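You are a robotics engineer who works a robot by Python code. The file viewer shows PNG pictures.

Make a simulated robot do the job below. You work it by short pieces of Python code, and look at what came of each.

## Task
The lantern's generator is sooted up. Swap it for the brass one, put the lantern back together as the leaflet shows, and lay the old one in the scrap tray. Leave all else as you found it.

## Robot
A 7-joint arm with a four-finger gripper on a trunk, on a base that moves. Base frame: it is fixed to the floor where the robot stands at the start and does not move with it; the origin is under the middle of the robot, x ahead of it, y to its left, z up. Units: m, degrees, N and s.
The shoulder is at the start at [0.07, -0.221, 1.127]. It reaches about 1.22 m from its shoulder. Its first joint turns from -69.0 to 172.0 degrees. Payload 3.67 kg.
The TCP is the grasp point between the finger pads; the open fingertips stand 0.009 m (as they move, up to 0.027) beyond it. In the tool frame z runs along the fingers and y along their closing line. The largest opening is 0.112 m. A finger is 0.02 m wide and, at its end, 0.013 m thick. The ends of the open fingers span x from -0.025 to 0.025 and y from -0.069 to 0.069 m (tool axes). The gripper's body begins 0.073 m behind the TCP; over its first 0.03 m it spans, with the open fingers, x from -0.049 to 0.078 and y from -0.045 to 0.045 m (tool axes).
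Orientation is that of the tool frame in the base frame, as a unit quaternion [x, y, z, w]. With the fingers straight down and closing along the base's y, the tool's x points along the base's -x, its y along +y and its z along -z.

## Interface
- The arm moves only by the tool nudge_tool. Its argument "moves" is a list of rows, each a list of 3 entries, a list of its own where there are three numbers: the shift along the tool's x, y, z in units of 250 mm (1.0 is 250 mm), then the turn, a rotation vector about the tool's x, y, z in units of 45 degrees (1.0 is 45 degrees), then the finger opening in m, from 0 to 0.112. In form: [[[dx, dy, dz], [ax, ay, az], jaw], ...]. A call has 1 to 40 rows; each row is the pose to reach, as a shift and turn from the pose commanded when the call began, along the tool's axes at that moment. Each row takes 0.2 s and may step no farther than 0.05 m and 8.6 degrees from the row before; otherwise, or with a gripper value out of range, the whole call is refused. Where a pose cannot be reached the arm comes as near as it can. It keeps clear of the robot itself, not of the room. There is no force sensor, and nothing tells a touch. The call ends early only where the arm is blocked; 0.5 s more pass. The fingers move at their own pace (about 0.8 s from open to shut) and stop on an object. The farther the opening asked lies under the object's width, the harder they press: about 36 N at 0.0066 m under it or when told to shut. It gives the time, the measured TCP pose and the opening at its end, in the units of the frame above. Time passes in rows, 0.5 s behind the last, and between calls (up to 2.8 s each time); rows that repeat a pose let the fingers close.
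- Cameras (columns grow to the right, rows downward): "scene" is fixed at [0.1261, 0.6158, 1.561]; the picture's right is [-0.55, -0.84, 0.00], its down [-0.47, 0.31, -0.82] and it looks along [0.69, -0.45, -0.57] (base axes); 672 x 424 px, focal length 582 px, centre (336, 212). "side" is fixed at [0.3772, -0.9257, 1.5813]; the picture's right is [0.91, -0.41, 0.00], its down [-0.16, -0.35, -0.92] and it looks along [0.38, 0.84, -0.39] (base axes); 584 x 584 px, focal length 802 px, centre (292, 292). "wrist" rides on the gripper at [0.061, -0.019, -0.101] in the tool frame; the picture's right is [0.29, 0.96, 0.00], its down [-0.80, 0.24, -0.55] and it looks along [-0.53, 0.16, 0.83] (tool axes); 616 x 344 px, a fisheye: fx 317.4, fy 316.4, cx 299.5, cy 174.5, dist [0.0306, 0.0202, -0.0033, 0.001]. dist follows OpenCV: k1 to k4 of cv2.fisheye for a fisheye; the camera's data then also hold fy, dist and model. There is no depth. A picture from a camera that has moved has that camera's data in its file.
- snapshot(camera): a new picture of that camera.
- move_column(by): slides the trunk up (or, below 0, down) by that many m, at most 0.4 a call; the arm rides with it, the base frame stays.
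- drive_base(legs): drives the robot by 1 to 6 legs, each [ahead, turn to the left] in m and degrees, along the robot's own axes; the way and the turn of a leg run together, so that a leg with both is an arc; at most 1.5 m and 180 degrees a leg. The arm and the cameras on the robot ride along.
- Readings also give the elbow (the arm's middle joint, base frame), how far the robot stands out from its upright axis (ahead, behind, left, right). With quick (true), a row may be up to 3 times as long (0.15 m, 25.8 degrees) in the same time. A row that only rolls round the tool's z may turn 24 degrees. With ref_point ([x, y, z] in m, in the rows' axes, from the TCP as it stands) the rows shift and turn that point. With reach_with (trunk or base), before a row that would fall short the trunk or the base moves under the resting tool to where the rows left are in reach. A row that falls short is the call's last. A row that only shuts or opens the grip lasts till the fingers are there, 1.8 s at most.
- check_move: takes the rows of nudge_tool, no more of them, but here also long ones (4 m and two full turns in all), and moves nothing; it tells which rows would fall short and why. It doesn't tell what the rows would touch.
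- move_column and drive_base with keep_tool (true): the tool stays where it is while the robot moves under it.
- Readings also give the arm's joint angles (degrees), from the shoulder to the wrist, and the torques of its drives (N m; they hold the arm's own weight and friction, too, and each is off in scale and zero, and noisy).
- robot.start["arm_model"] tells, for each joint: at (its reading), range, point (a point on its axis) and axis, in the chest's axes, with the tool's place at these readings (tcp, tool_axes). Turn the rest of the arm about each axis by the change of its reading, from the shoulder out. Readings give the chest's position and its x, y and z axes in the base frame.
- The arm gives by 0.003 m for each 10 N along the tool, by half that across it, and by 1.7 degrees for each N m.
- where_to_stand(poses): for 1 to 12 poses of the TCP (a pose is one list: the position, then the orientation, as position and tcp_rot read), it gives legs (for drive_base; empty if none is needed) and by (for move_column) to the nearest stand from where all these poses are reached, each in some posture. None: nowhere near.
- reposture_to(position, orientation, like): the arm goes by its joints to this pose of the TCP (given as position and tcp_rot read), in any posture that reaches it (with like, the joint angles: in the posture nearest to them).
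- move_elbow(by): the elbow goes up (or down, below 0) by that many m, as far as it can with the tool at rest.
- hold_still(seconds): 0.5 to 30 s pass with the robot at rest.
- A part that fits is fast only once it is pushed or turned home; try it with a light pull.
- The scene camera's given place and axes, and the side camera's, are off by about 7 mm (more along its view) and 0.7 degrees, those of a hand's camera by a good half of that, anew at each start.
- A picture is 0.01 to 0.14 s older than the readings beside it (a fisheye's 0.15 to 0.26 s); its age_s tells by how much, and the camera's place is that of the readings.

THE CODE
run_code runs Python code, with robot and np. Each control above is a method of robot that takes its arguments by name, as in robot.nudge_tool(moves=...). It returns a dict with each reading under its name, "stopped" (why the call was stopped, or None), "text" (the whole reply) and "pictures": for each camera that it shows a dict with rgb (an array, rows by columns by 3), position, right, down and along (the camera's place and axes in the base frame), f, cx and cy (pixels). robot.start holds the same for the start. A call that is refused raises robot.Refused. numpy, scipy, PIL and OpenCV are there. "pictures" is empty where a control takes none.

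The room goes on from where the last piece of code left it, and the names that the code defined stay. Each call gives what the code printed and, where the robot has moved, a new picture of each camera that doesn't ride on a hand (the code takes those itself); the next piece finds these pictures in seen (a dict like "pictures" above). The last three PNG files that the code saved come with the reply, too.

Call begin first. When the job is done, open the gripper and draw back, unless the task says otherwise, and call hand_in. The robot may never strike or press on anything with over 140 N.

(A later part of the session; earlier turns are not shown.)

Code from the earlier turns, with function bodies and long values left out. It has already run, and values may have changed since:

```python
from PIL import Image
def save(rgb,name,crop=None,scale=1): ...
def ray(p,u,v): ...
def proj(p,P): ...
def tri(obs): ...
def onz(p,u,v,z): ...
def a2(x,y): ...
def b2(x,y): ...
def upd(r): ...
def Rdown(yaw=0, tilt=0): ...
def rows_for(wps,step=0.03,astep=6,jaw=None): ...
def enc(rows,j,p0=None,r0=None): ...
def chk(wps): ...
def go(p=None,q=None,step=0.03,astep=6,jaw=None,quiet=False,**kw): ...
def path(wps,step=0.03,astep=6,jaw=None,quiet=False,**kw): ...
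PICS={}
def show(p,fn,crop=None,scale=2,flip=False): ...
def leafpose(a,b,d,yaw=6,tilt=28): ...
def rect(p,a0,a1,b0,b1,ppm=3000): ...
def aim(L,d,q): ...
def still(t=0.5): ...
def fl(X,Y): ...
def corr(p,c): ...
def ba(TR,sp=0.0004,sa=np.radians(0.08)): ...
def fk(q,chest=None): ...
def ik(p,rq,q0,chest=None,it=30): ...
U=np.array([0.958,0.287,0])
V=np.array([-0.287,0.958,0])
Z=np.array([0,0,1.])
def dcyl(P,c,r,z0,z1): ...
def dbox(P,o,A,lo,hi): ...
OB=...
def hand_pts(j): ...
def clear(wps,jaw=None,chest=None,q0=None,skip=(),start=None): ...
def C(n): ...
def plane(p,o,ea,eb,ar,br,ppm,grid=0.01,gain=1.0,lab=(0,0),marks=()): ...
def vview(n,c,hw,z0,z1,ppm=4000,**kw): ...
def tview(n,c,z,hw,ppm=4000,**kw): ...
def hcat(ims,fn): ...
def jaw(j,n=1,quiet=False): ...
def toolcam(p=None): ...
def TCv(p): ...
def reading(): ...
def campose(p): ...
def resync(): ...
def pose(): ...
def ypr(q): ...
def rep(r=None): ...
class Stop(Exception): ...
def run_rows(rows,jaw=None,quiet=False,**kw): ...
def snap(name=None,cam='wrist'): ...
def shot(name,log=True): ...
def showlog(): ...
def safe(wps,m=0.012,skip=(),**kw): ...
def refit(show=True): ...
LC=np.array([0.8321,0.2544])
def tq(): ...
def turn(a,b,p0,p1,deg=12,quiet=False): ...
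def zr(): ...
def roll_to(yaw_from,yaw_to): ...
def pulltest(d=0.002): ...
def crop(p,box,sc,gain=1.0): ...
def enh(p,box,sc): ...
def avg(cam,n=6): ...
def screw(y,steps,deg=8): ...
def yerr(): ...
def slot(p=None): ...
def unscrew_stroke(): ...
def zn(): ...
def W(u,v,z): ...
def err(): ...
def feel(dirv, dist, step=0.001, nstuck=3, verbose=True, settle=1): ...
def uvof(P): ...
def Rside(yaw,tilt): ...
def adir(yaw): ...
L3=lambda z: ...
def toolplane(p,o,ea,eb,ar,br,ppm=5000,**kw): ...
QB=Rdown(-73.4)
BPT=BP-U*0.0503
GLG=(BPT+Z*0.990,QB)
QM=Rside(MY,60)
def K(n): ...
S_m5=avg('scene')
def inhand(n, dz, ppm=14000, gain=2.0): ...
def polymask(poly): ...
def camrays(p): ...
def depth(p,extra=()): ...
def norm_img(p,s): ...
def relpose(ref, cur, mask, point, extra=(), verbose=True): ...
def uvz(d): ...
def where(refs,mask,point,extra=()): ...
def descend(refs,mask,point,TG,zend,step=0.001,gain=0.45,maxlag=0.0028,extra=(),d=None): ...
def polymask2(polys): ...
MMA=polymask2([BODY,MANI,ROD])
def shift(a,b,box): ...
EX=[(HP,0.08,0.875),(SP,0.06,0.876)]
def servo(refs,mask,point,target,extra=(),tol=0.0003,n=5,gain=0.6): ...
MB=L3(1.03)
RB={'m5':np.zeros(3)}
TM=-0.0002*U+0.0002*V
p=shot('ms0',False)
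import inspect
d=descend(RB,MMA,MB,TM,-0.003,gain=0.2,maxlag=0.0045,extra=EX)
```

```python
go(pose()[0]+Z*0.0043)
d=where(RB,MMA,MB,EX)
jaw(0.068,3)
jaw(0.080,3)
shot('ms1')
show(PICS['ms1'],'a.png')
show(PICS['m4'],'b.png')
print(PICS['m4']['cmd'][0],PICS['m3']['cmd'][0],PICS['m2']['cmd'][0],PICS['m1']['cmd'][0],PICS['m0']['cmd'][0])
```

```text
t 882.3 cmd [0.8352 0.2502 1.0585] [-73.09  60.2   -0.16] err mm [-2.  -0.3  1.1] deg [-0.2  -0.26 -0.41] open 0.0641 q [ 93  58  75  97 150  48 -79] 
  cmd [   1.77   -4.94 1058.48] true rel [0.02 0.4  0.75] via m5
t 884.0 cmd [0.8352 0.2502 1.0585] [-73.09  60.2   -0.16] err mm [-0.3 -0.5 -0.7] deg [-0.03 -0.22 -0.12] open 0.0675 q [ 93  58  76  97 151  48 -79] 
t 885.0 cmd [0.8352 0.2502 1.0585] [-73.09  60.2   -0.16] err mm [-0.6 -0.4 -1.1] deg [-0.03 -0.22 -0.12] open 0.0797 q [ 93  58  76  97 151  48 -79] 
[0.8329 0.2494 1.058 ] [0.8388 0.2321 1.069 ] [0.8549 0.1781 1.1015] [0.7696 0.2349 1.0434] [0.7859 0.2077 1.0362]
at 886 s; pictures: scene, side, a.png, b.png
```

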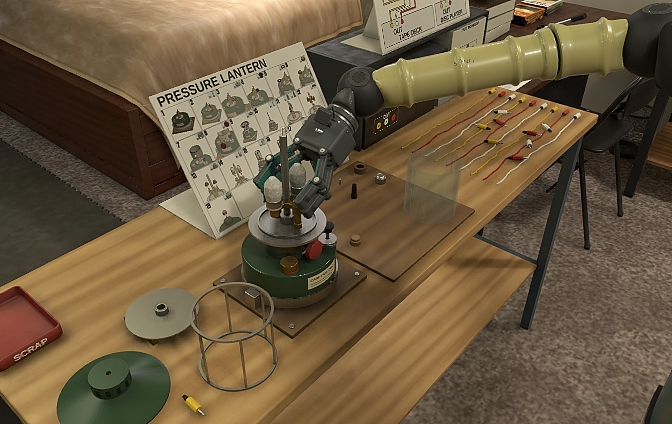

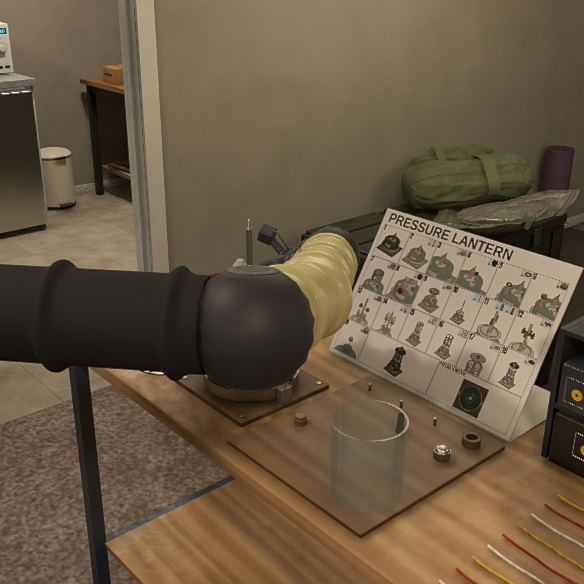

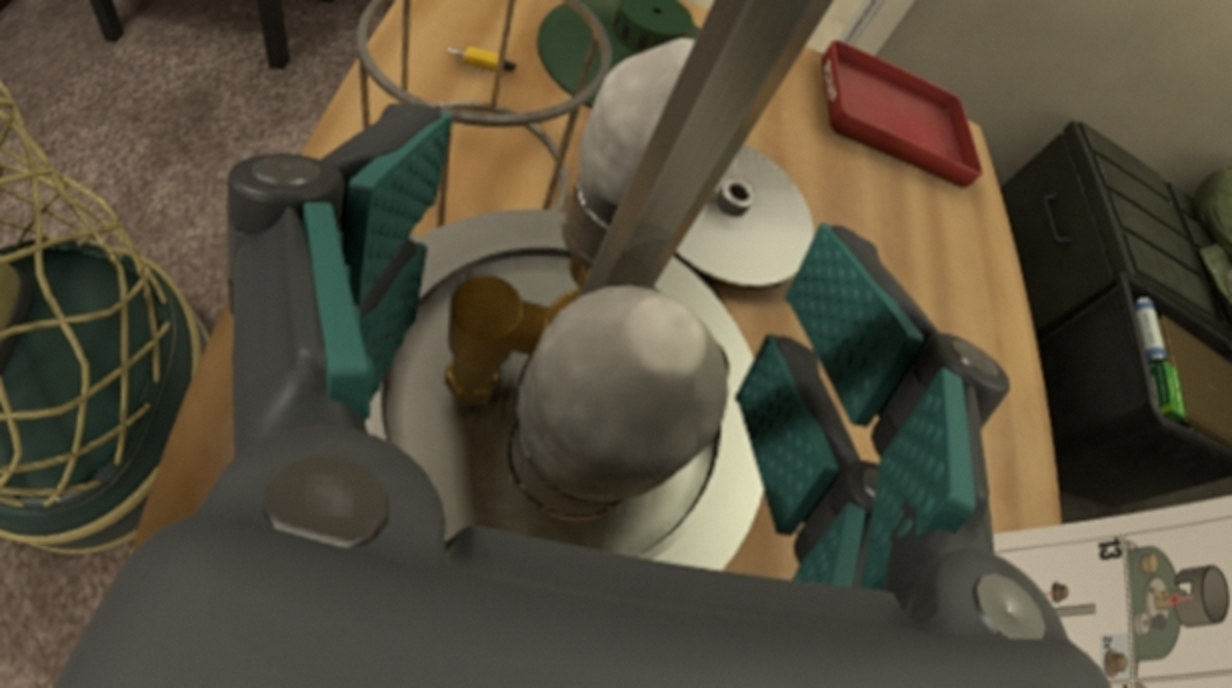

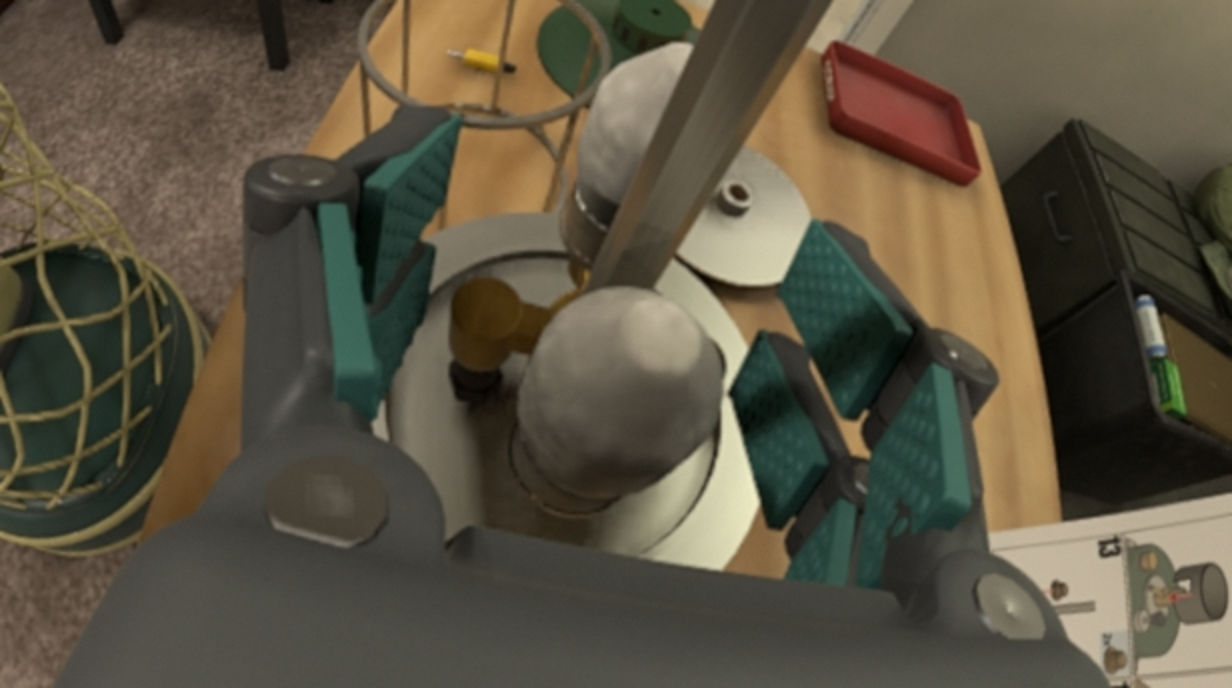

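```python
zt=QM.apply([0,0,1]);print(zt)
p0=pose()[0].copy()
go(p0-zt*0.02,step=0.005)
shot('ms2')
go(p0-zt*0.085,step=0.01)
shot('ms3')
hcat([crop(PICS['ms2'],(0,0,616,344),1.2),crop(PICS['m3'],(0,0,616,344),1.2)],'a.png')
hcat([crop(PICS['ms3'],(0,0,616,344),1.2),crop(PICS['m2'],(0,0,616,344),1.2)],'b.png')
print(PICS['m1']['cmd'][1].as_quat(),PICS['m0']['cmd'][1].as_quat())
```

```text
[-0.2474  0.8299 -0.5   ]
t 886.7 cmd [0.8402 0.2336 1.0685] [-73.09  60.2   -0.16] err mm [-1.5 -0.5 -0.4] deg [-0.03 -0.22 -0.12] open 0.0797 q [ 94  59  76  96 151  50 -79] 
t 889.0 cmd [0.8562 0.1796 1.101 ] [-73.09  60.2   -0.16] err mm [-1.3  0.3 -1.6] deg [-0.03 -0.22 -0.12] open 0.0797 q [ 96  63  77  95 151  56 -80] 
[-0.0632  0.9041  0.0295  0.4216] [-0.2777  0.8548  0.1355  0.4169]
at 889 s; pictures: scene, side, a.png, b.png
```

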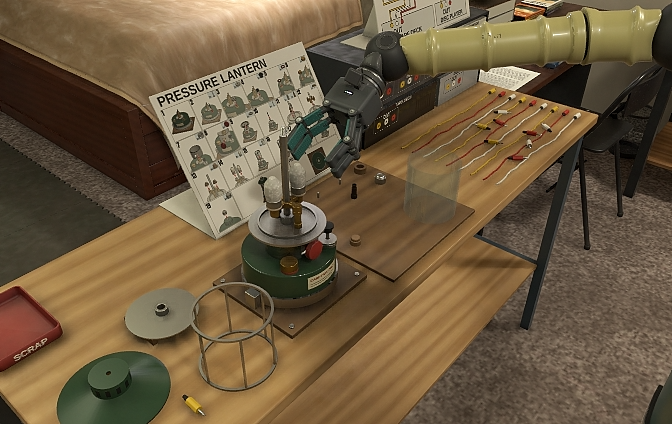

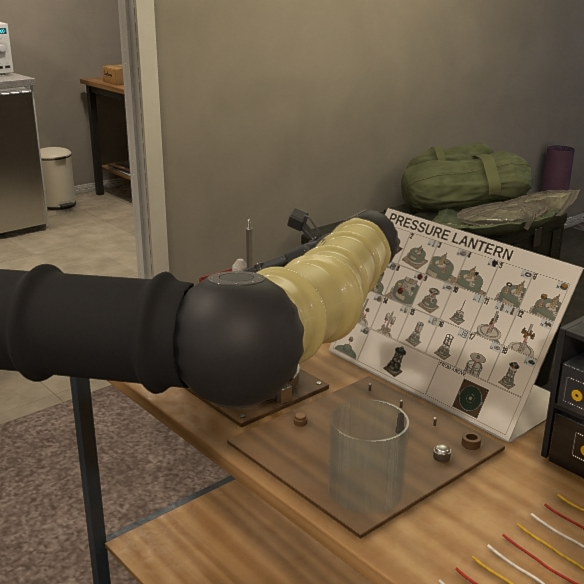

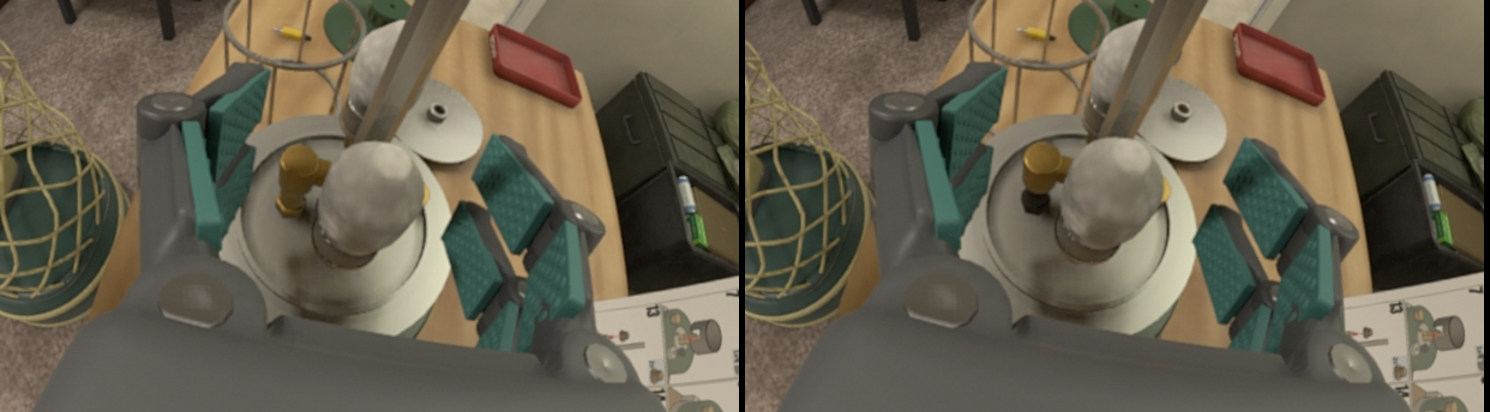

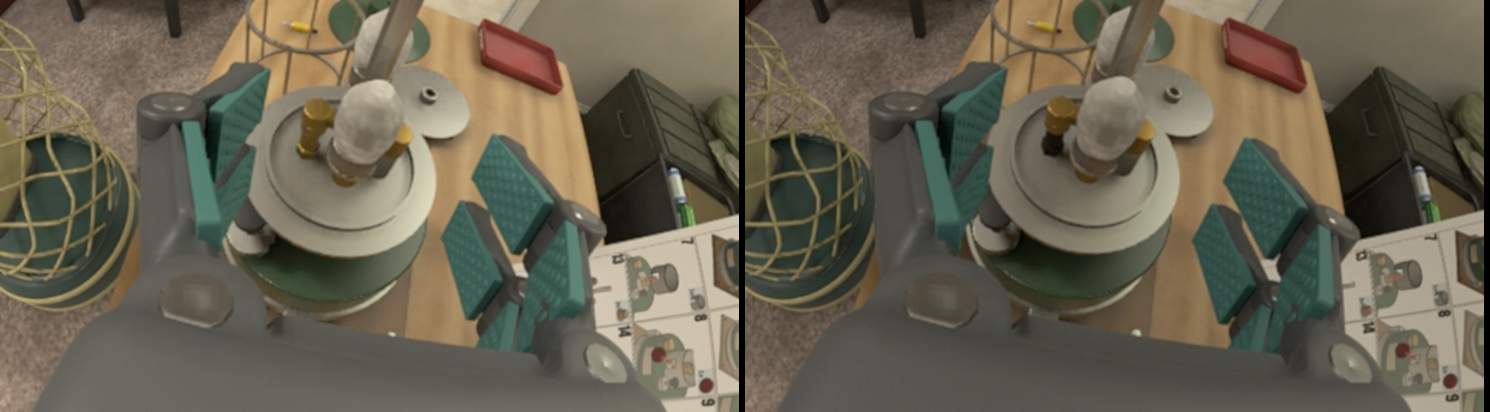

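```python
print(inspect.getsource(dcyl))
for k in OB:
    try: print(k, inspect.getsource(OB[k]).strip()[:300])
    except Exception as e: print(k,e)
def yt(q):
    z=q.apply([0,0,1]);return np.round(z,3), np.round(q.apply([1,0,0]),3)
for n in ['m0','m1','m2','gl0','gl1','gl2','gl3','gl4','gl5','gl6','gl7']:
    print(n,uvz(PICS[n]['cmd'][0]-L3(0)),yt(PICS[n]['cmd'][1]))
```

```text
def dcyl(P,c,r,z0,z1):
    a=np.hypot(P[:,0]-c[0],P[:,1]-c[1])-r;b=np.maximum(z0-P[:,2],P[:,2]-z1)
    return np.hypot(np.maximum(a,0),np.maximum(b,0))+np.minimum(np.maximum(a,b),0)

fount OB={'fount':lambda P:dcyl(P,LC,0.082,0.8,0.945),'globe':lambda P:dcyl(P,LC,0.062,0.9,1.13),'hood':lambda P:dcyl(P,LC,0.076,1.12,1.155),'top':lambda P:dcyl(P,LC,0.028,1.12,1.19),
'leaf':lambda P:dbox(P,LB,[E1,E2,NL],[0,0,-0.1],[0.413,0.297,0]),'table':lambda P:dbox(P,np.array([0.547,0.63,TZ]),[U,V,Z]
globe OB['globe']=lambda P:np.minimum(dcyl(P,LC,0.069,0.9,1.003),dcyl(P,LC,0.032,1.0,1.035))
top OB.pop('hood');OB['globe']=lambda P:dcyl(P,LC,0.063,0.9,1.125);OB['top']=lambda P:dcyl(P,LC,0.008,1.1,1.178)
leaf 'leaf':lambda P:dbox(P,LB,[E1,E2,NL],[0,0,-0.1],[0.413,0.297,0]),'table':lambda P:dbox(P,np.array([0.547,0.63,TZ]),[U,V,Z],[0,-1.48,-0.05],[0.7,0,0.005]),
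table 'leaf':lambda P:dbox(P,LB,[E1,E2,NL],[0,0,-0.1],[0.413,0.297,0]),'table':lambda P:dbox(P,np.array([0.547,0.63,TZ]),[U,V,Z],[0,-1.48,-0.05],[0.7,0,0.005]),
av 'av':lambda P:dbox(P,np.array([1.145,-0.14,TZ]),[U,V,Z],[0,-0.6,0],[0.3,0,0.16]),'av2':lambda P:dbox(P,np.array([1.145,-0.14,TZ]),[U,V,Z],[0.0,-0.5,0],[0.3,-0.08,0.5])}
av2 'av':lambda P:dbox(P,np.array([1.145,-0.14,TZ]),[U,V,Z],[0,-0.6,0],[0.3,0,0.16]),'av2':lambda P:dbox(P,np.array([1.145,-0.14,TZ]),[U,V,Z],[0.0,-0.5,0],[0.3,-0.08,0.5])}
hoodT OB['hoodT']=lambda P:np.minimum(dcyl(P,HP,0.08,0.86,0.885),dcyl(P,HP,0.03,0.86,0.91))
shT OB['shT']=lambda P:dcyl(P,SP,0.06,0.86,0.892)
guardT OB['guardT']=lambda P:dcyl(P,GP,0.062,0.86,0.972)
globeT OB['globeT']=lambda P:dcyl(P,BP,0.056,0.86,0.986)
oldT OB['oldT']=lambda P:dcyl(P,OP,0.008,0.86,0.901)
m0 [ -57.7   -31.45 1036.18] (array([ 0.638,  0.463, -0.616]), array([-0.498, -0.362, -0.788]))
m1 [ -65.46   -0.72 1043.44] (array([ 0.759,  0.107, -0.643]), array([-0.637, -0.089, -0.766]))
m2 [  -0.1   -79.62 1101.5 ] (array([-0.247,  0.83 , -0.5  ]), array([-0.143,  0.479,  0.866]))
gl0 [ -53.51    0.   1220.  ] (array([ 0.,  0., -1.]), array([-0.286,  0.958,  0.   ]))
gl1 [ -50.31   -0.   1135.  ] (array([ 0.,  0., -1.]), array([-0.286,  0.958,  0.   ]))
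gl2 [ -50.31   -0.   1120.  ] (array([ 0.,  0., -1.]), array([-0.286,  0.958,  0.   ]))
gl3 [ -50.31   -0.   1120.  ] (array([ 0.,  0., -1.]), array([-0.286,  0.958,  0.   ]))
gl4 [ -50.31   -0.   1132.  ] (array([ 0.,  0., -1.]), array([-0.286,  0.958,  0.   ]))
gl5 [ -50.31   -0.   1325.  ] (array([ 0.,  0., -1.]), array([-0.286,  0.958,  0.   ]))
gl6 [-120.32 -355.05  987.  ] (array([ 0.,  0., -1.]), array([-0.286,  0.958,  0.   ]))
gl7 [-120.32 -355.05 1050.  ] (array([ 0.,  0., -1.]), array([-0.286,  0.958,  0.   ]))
at 889 s; pictures: none, as the robot has not moved
```

```python
OB['globe']=lambda P:np.minimum.reduce([dcyl(P,LC,0.069,0.9,1.003),dcyl(P,LC,0.034,1.0,1.05),dcyl(P,W(0,0.028,0),0.015,1.0,1.1),dcyl(P,W(0,-0.028,0),0.015,1.0,1.1)])
p1,q1=PICS['m1']['cmd']
z1=q1.apply([0,0,1])
wps=[(W(0,-0.11,1.13),Rside(106.6,45)),(W(-0.02,-0.11,1.17),Rside(106.6,0))]
c,q=clear(wps)
safe(wps,m=0.008)
print(yt(q1), yt(Rdown(8,50)))
wps=[(W(-0.10,-0.08,1.15),Rdown(-30,20)),(p1-z1*0.06,q1),(p1,q1)]
clear(wps)
```

```text
clear {'hand:globe': 0.043} ikerr 0.0 q [123.  49.  59. 100. 110.  82. -43.] elbow [ 0.6  -0.27  1.44]
clear {'hand:globe': 0.043} ikerr 0.0 q [123.  49.  59. 100. 110.  82. -43.] elbow [ 0.6  -0.27  1.44]
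t 892.1 cmd [0.8445 0.1433 1.17  ] [-73.4   0.    0. ] err mm [-0.8 -3.   0.1] deg [ 0.05 -0.32  0.07] open 0.0797 q [124  50  59 101 110  82 -43] 
(array([ 0.759,  0.107, -0.643]), array([-0.637, -0.089, -0.766])) (array([ 0.759,  0.107, -0.643]), array([-0.637, -0.089, -0.766]))
clear {'hand:globe': 0.013, 'hand:top': 0.039} ikerr 0.0 q [118.  41.  47. 130.  39.  73. -64.] elbow [ 0.64 -0.2   1.43]
at 892 s; pictures: scene, side
```

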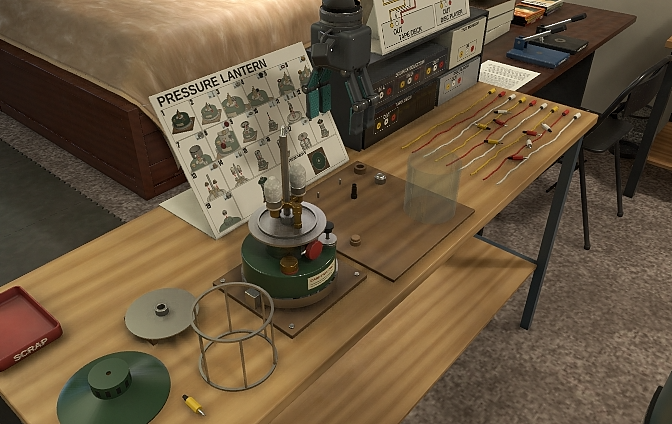

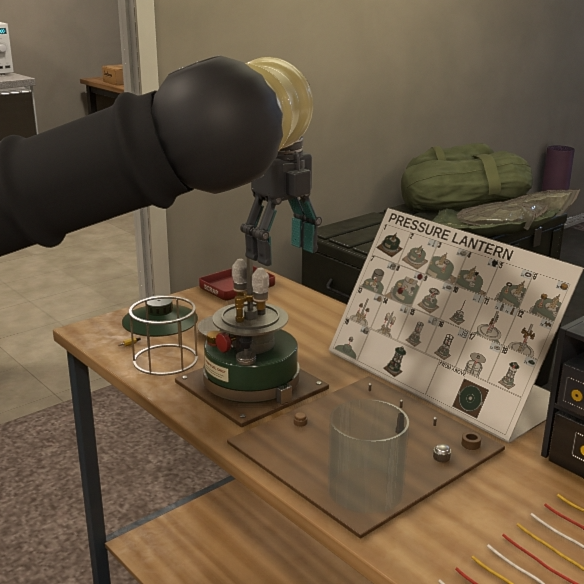

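```python
jaw(0.112,2)
wps=[(W(-0.10,-0.08,1.15),Rdown(-30,20)),(p1-z1*0.06,q1)]
safe(wps,m=0.015)
safe([(p1,q1)],m=0.01,step=0.015)
shot('ms4')
show(PICS['ms4'],'a.png',flip=True);show(PICS['m1'],'b.png',flip=True)
```

```text
t 892.9 cmd [0.8445 0.1433 1.17  ] [-73.4   0.    0. ] err mm [-2.6  0.9 -1. ] deg [ 0.02 -0.16  0.07] open 0.1119 q [124  50  59 101 110  82 -43] 
clear {'hand:globe': 0.047, 'hand:top': 0.027} ikerr 0.0 q [122.  42.  49. 136.  43.  76. -64.] elbow [ 0.63 -0.21  1.45]
t 897.3 cmd [0.7241 0.2285 1.082 ] [  8. -50.   0.] err mm [-0.3  0.3 -0.5] deg [-0.25  0.19  0.11] open 0.1119 q [123  42  48 136  43  76 -63] 
clear {'hand:globe': 0.025} ikerr 0.0 q [119.  41.  46. 130.  39.  72. -64.] elbow [ 0.64 -0.2   1.43]
t 898.6 cmd [0.7696 0.2349 1.0434] [  8. -50.  -0.] err mm [-1.3  0.5 -1.1] deg [-0.25  0.19  0.11] open 0.1119 q [119  41  46 130  39  72 -64]
at 899 s; pictures: scene, side, a.png, b.png
```

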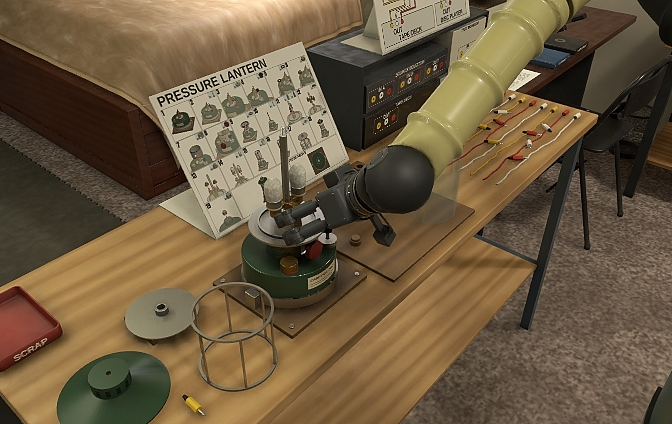

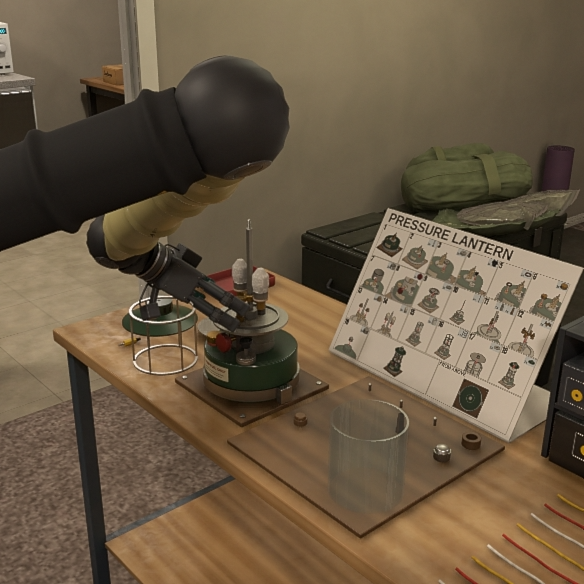

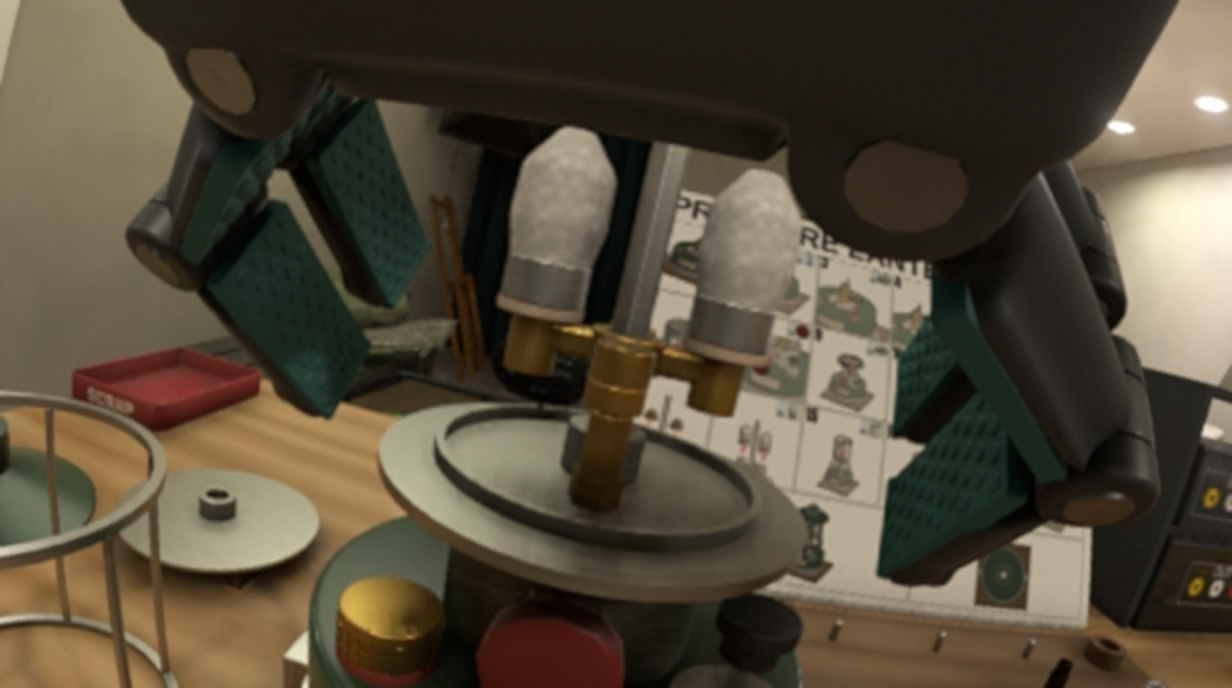

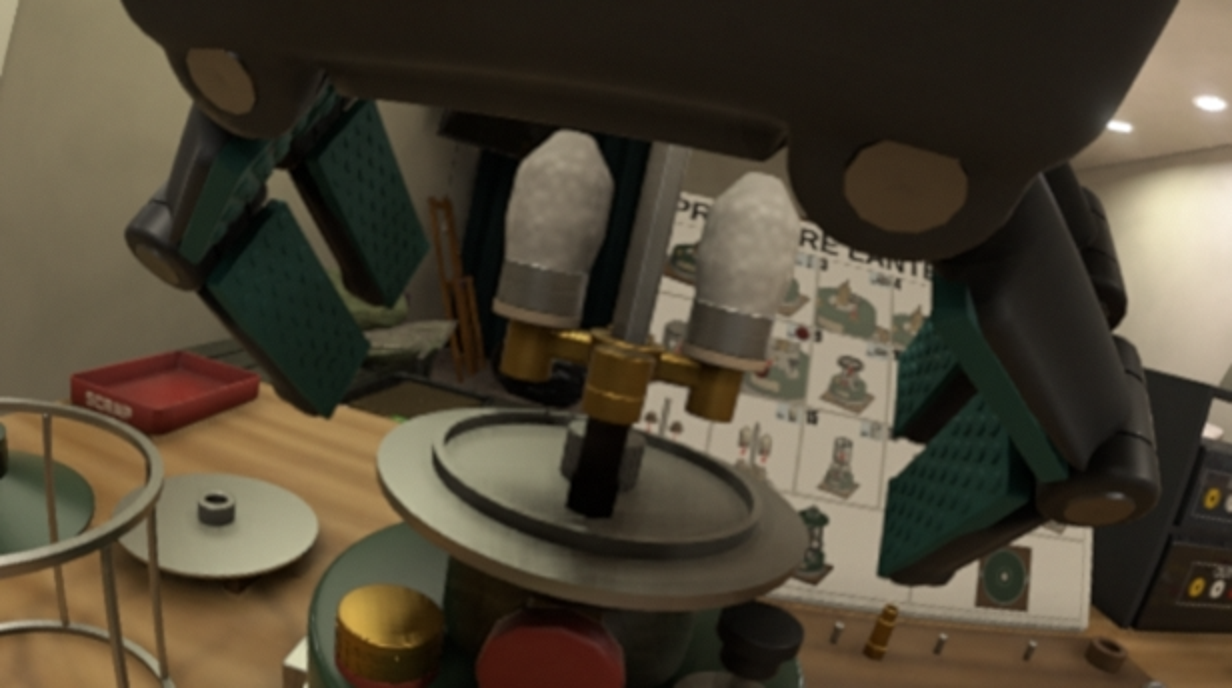

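```python
def ub(x0,y0,x1,y1): # flipped 2x coords -> raw box
    return (int(616-x1/2),int(344-y1/2),int(616-x0/2),int(344-y0/2))
for nm,b in {'mantleL':(490,130,620,330),'mantleR':(680,175,790,370),'armL':(495,300,580,385),'armR':(660,350,760,425),'deckL':(375,400,500,540),'deckR':(690,460,810,570),'deckF':(500,520,720,610),'socket':(580,335,660,405)}.items():
    try: print(nm,shift(PICS['m1'],PICS['ms4'],ub(*b)))
    except Exception as e: print(nm,e)
a=crop(PICS['ms4'],ub(440,280,800,560),5,1.8).rotate(180);b=crop(PICS['m1'],ub(438,286,798,566),5,1.8).rotate(180)
hcat([a,b],'a.png')
```

```text
mantleL unhashable type: 'dict'
mantleR unhashable type: 'dict'
armL unhashable type: 'dict'
armR unhashable type: 'dict'
deckL unhashable type: 'dict'
deckR unhashable type: 'dict'
deckF unhashable type: 'dict'
socket unhashable type: 'dict'
at 899 s; pictures: a.png
```

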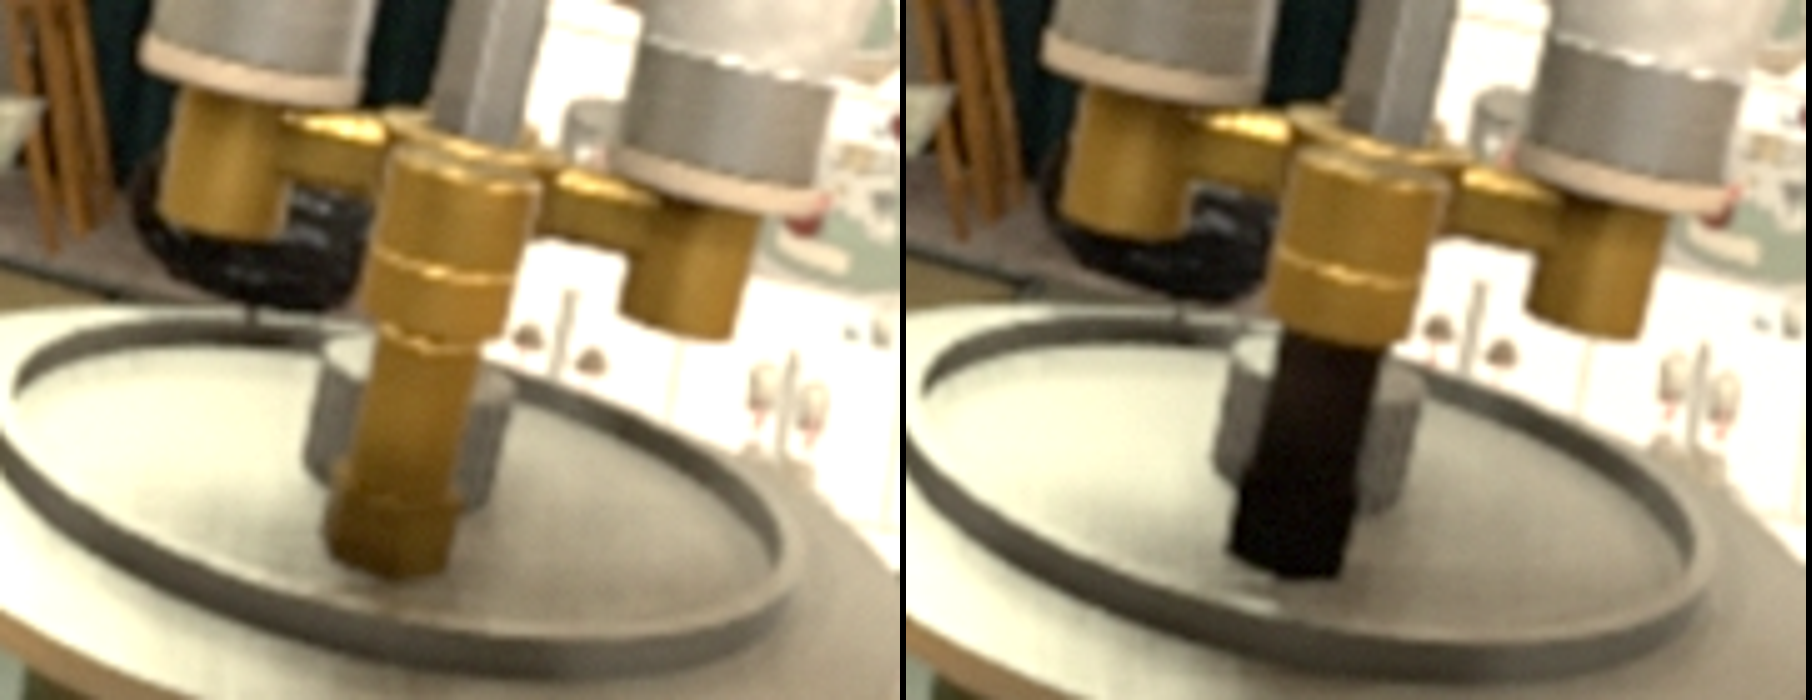

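```python
safe([(p1-z1*0.06,q1)],m=0.01,step=0.02)
print(GLG[0],uvz(GLG[0]-L3(0)),BPT)
safe([(W(-0.11,-0.09,1.16),Rdown(-30,20)),(W(-0.12,-0.25,1.15),QB),(PICS['gl7']['cmd'][0],QB)],m=0.015)
jaw(0.025,2)
shot('gm0')
print(EX)
hcat([crop(PICS['gm0'],(0,0,616,344),1.5),crop(PICS['gl7'],(0,0,616,344),1.5)],'a.png')
hcat([crop(PICS['gl6'],(0,0,616,344),1.5),crop(PICS['gl3'],(0,0,616,344),1.5)],'b.png')
```

```text
clear {'hand:globe': 0.044} ikerr 0.0 q [123.  42.  48. 136.  43.  76. -63.] elbow [ 0.62 -0.21  1.46]
t 900.1 cmd [0.7241 0.2285 1.082 ] [  8. -50.  -0.] err mm [-2.1  1.  -0.5] deg [-0.09  0.05  0.06] open 0.1119 q [123  42  48 136  43  76 -63] 
[ 0.8187 -0.1202  0.99  ] [-120.32 -355.05  990.  ] [ 0.8187 -0.1202  0.    ]
clear {'hand:top': 0.048} ikerr 0.0 q [129.  77.  47. 108.  96.  82. -59.] elbow [ 0.47 -0.45  1.33]
t 905.6 cmd [ 0.8187 -0.1202  1.05  ] [-73.4   0.    0. ] err mm [-0.  -0.7  0.3] deg [ 0.09 -0.07 -0.18] open 0.1119 q [129  77  47 108  96  82 -58] 
t 906.8 cmd [ 0.8187 -0.1202  1.05  ] [-73.4   0.    0. ] err mm [-0.1 -0.3  0.1] deg [-0.18 -0.44 -0.18] open 0.0253 q [129  77  46 109  96  82 -58] 
[(array([0.757 , 0.5921, 0.    ]), 0.08, 0.875), (array([0.8675, 0.4811, 0.    ]), 0.06, 0.876)]
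at 907 s; pictures: scene, side, a.png, b.png
```

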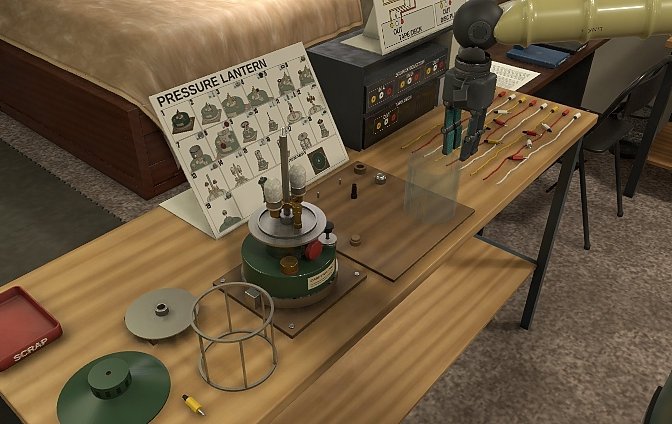

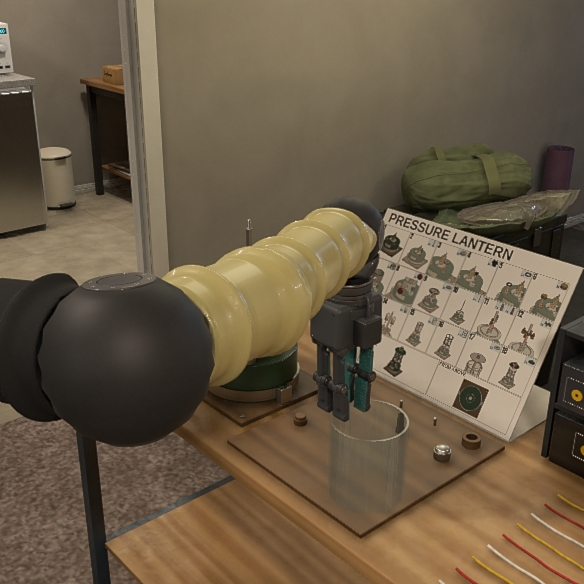

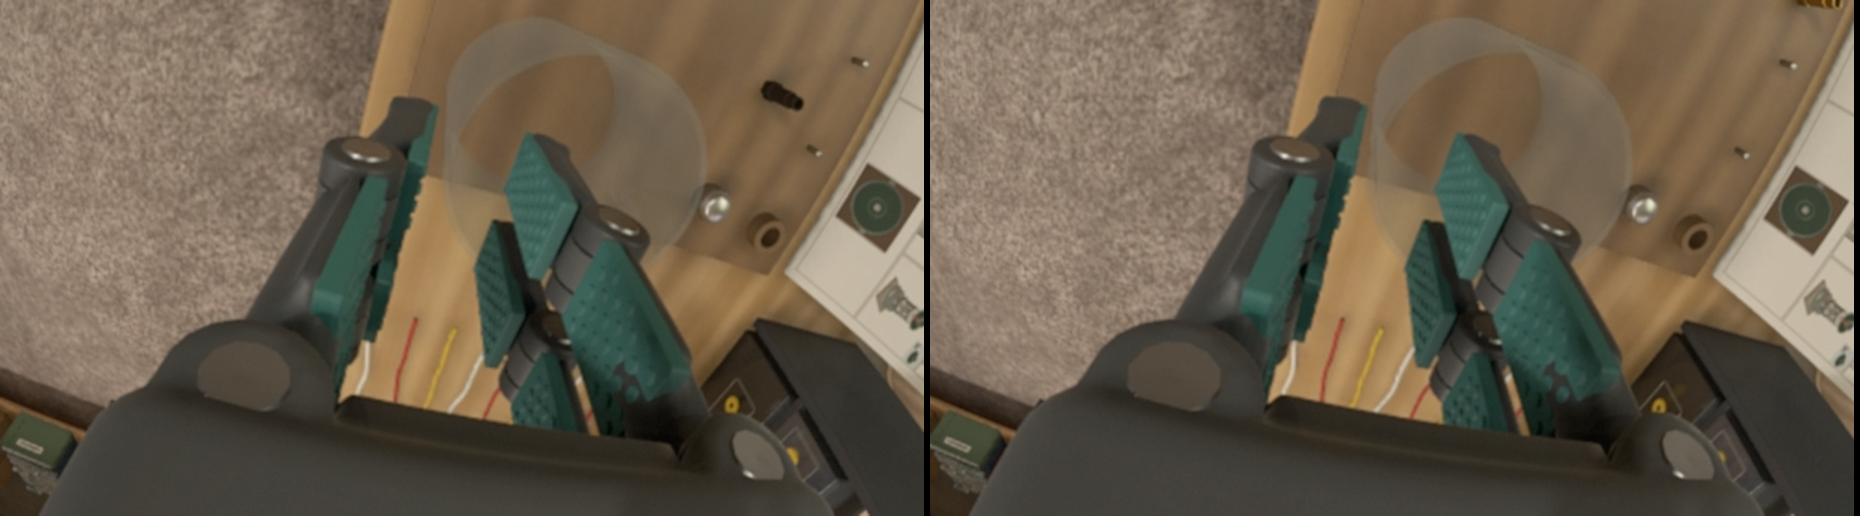

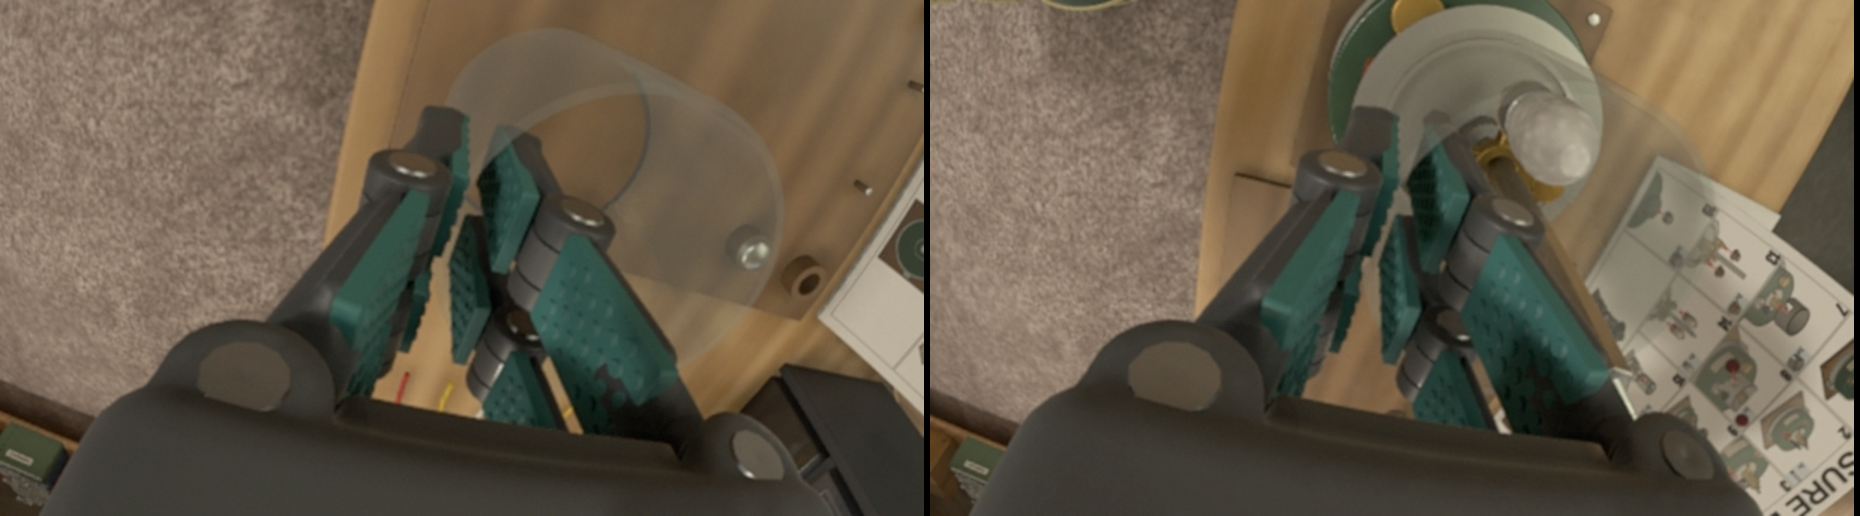

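```python
MG2=polymask2([[(30,688),(150,520),(210,430),(320,400),(420,190),(500,120),(600,120),(590,230),(550,420),(620,420),(625,290),(665,280),(665,230),(690,165),(770,175),(800,260),(875,290),(940,500),(1060,545),(1130,688)]])
im=PICS['gm0']['rgb'].copy();im[~MG2]//=3;Image.fromarray(im).resize((1232,688)).save('a.png')
GPt=BPT+Z*0.985
r7={'gl7':np.array([0,0,0.060])}
d=servo(r7,MG2,GPt,[0,0,0.060])
go(pose()[0]-Z*0.03,step=0.01)
shot('gm1')
show(PICS['gm1'],'b.png')
```

```text
cmd [-120.32 -355.05 1050.  ] true rel [-2.18  0.11 59.17] via gl7
  cmd [-119.01 -355.11 1050.5 ] true rel [-1.08 -0.15 59.53] via gl7
  cmd [-118.36 -355.02 1050.78] true rel [-1.43 -0.11 59.88] via gl7
  cmd [-117.51 -354.96 1050.85] true rel [-0.42 -0.39 60.26] via gl7
  cmd [-117.25 -354.73 1050.69] true rel [ 0.06  0.04 60.64] via gl7
t 913.1 cmd [ 0.8216 -0.119   1.0207] [-73.4   0.    0. ] err mm [-2.  -0.8  0.3] deg [-0.09 -0.5  -0.18] open 0.0253 q [127  76  45 108  95  79 -58]
at 914 s; pictures: scene, side, a.png, b.png
```

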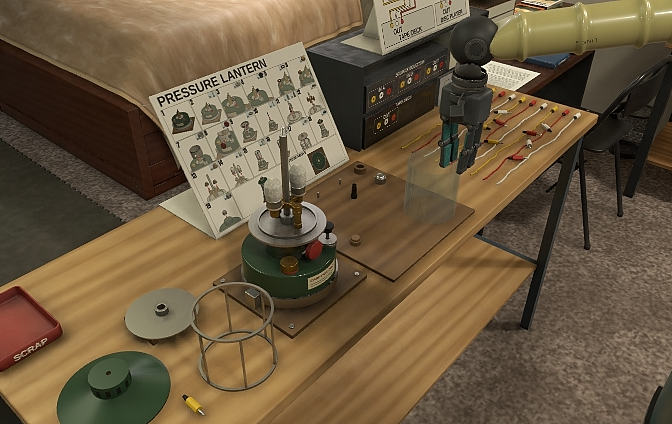

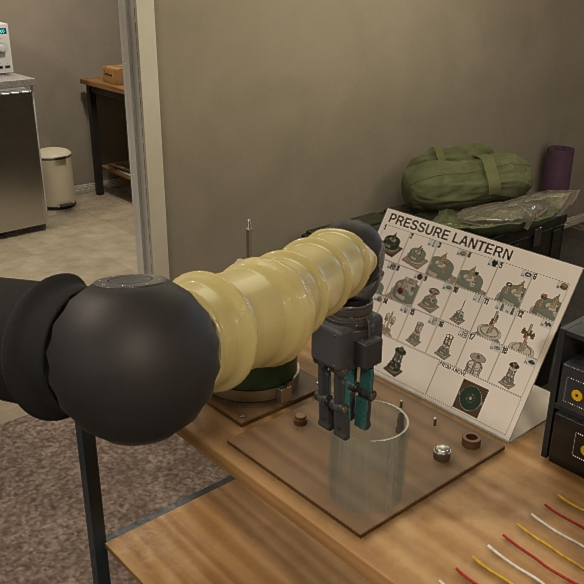

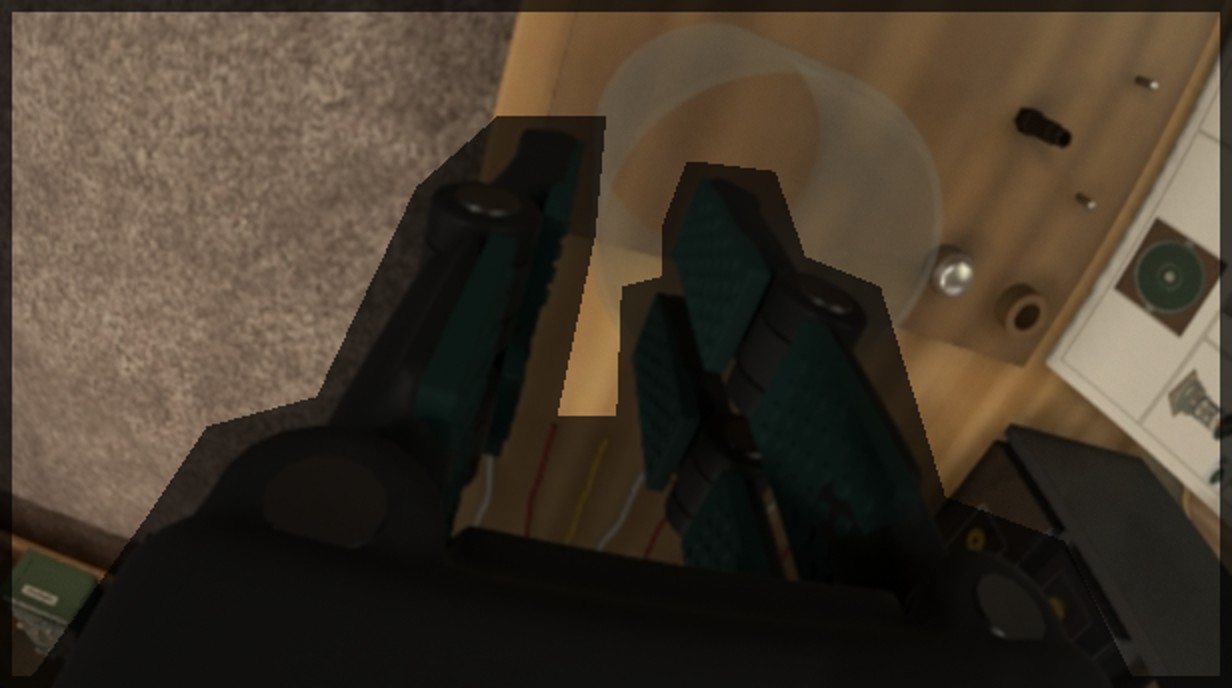

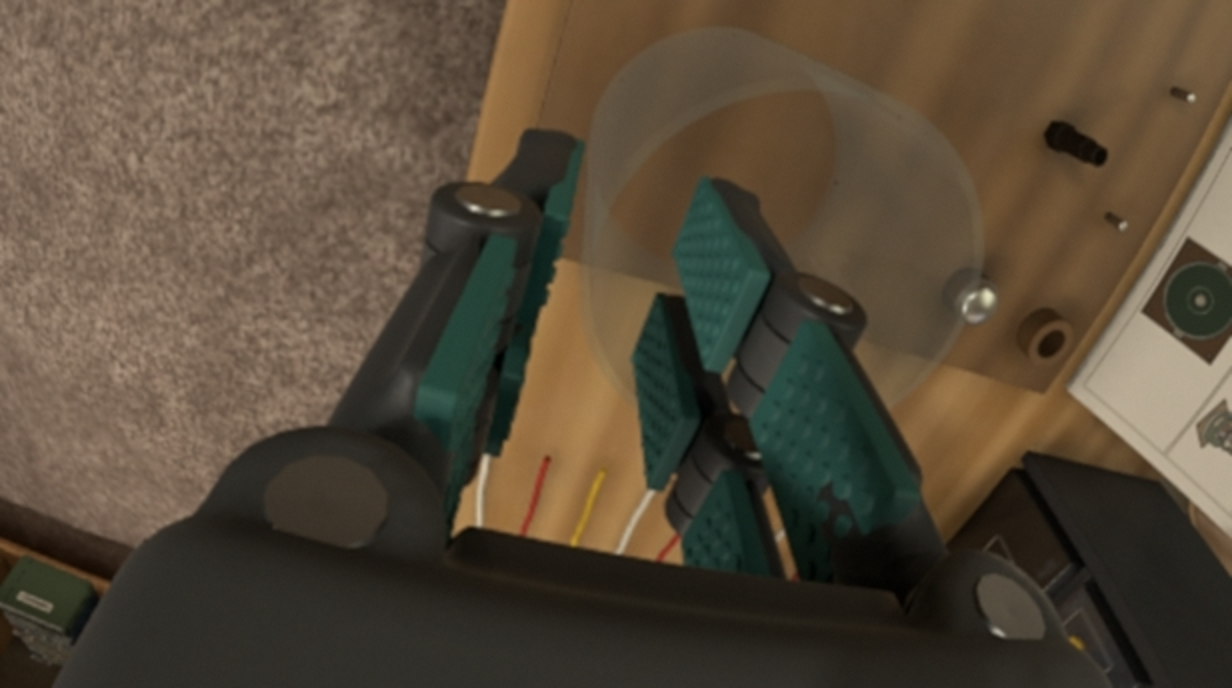

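```python
go(pose()[0]-Z*0.03,step=0.006)
r6={'gl6':np.array([0,0,0.0])}
d=servo(r6,MG2,GPt,[0,0,0.0005])
shot('gm2')
for j in (0.018,0.013,0.009,0.0): jaw(j,2)
shot('gm3')
where(r6,MG2,GPt)
hcat([crop(PICS['gm3'],(150,0,560,300),2.2),crop(PICS['gl6'],(150,0,560,300),2.2)],'a.png')
```

```text
t 915.2 cmd [ 0.8216 -0.119   0.9907] [-73.4   0.    0. ] err mm [-1.7 -1.8 -0.5] deg [-0.11 -0.34 -0.18] open 0.0253 q [125  76  44 108  94  76 -58] 
  cmd [-117.25 -354.73  990.69] true rel [ 0.02  0.01 -0.46] via gl6
  cmd [-117.27 -354.73  991.27] true rel [0.1  0.66 0.38] via gl6
  cmd [-117.32 -355.13  991.34] true rel [0.11 0.63 0.38] via gl6
  cmd [-117.39 -355.5   991.41] true rel [-0.33 -0.72  0.67] via gl6
  cmd [-117.19 -355.07  991.31] true rel [-0.06 -0.29  0.06] via gl6
t 920.6 cmd [ 0.8217 -0.1193  0.9913] [-73.4   0.    0. ] err mm [-0.9 -1.  -0.2] deg [ 0.05 -0.32 -0.09] open 0.0184 q [125  76  44 108  94  76 -58] 
t 921.4 cmd [ 0.8217 -0.1193  0.9913] [-73.4   0.    0. ] err mm [-1.3 -1.2  0.1] deg [ 0.05 -0.32 -0.09] open 0.0133 q [125  76  44 108  94  76 -58] 
t 922.2 cmd [ 0.8217 -0.1193  0.9913] [-73.4   0.    0. ] err mm [-2.4 -2.5  0.8] deg [ 0.12 -0.23 -0.09] open 0.0084 q [125  76  44 108  94  76 -58] 
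t 923.0 cmd [ 0.8217 -0.1193  0.9913] [-73.4   0.    0. ] err mm [-2.5 -2.2  0.7] deg [-0.16 -0.02 -0.18] open 0.0084 q [125  76  44 108  94  76 -58] 
  cmd [-117.19 -355.07  991.31] true rel [ 1.15 -0.36 -0.33] via gl6
at 924 s; pictures: scene, side, a.png
```

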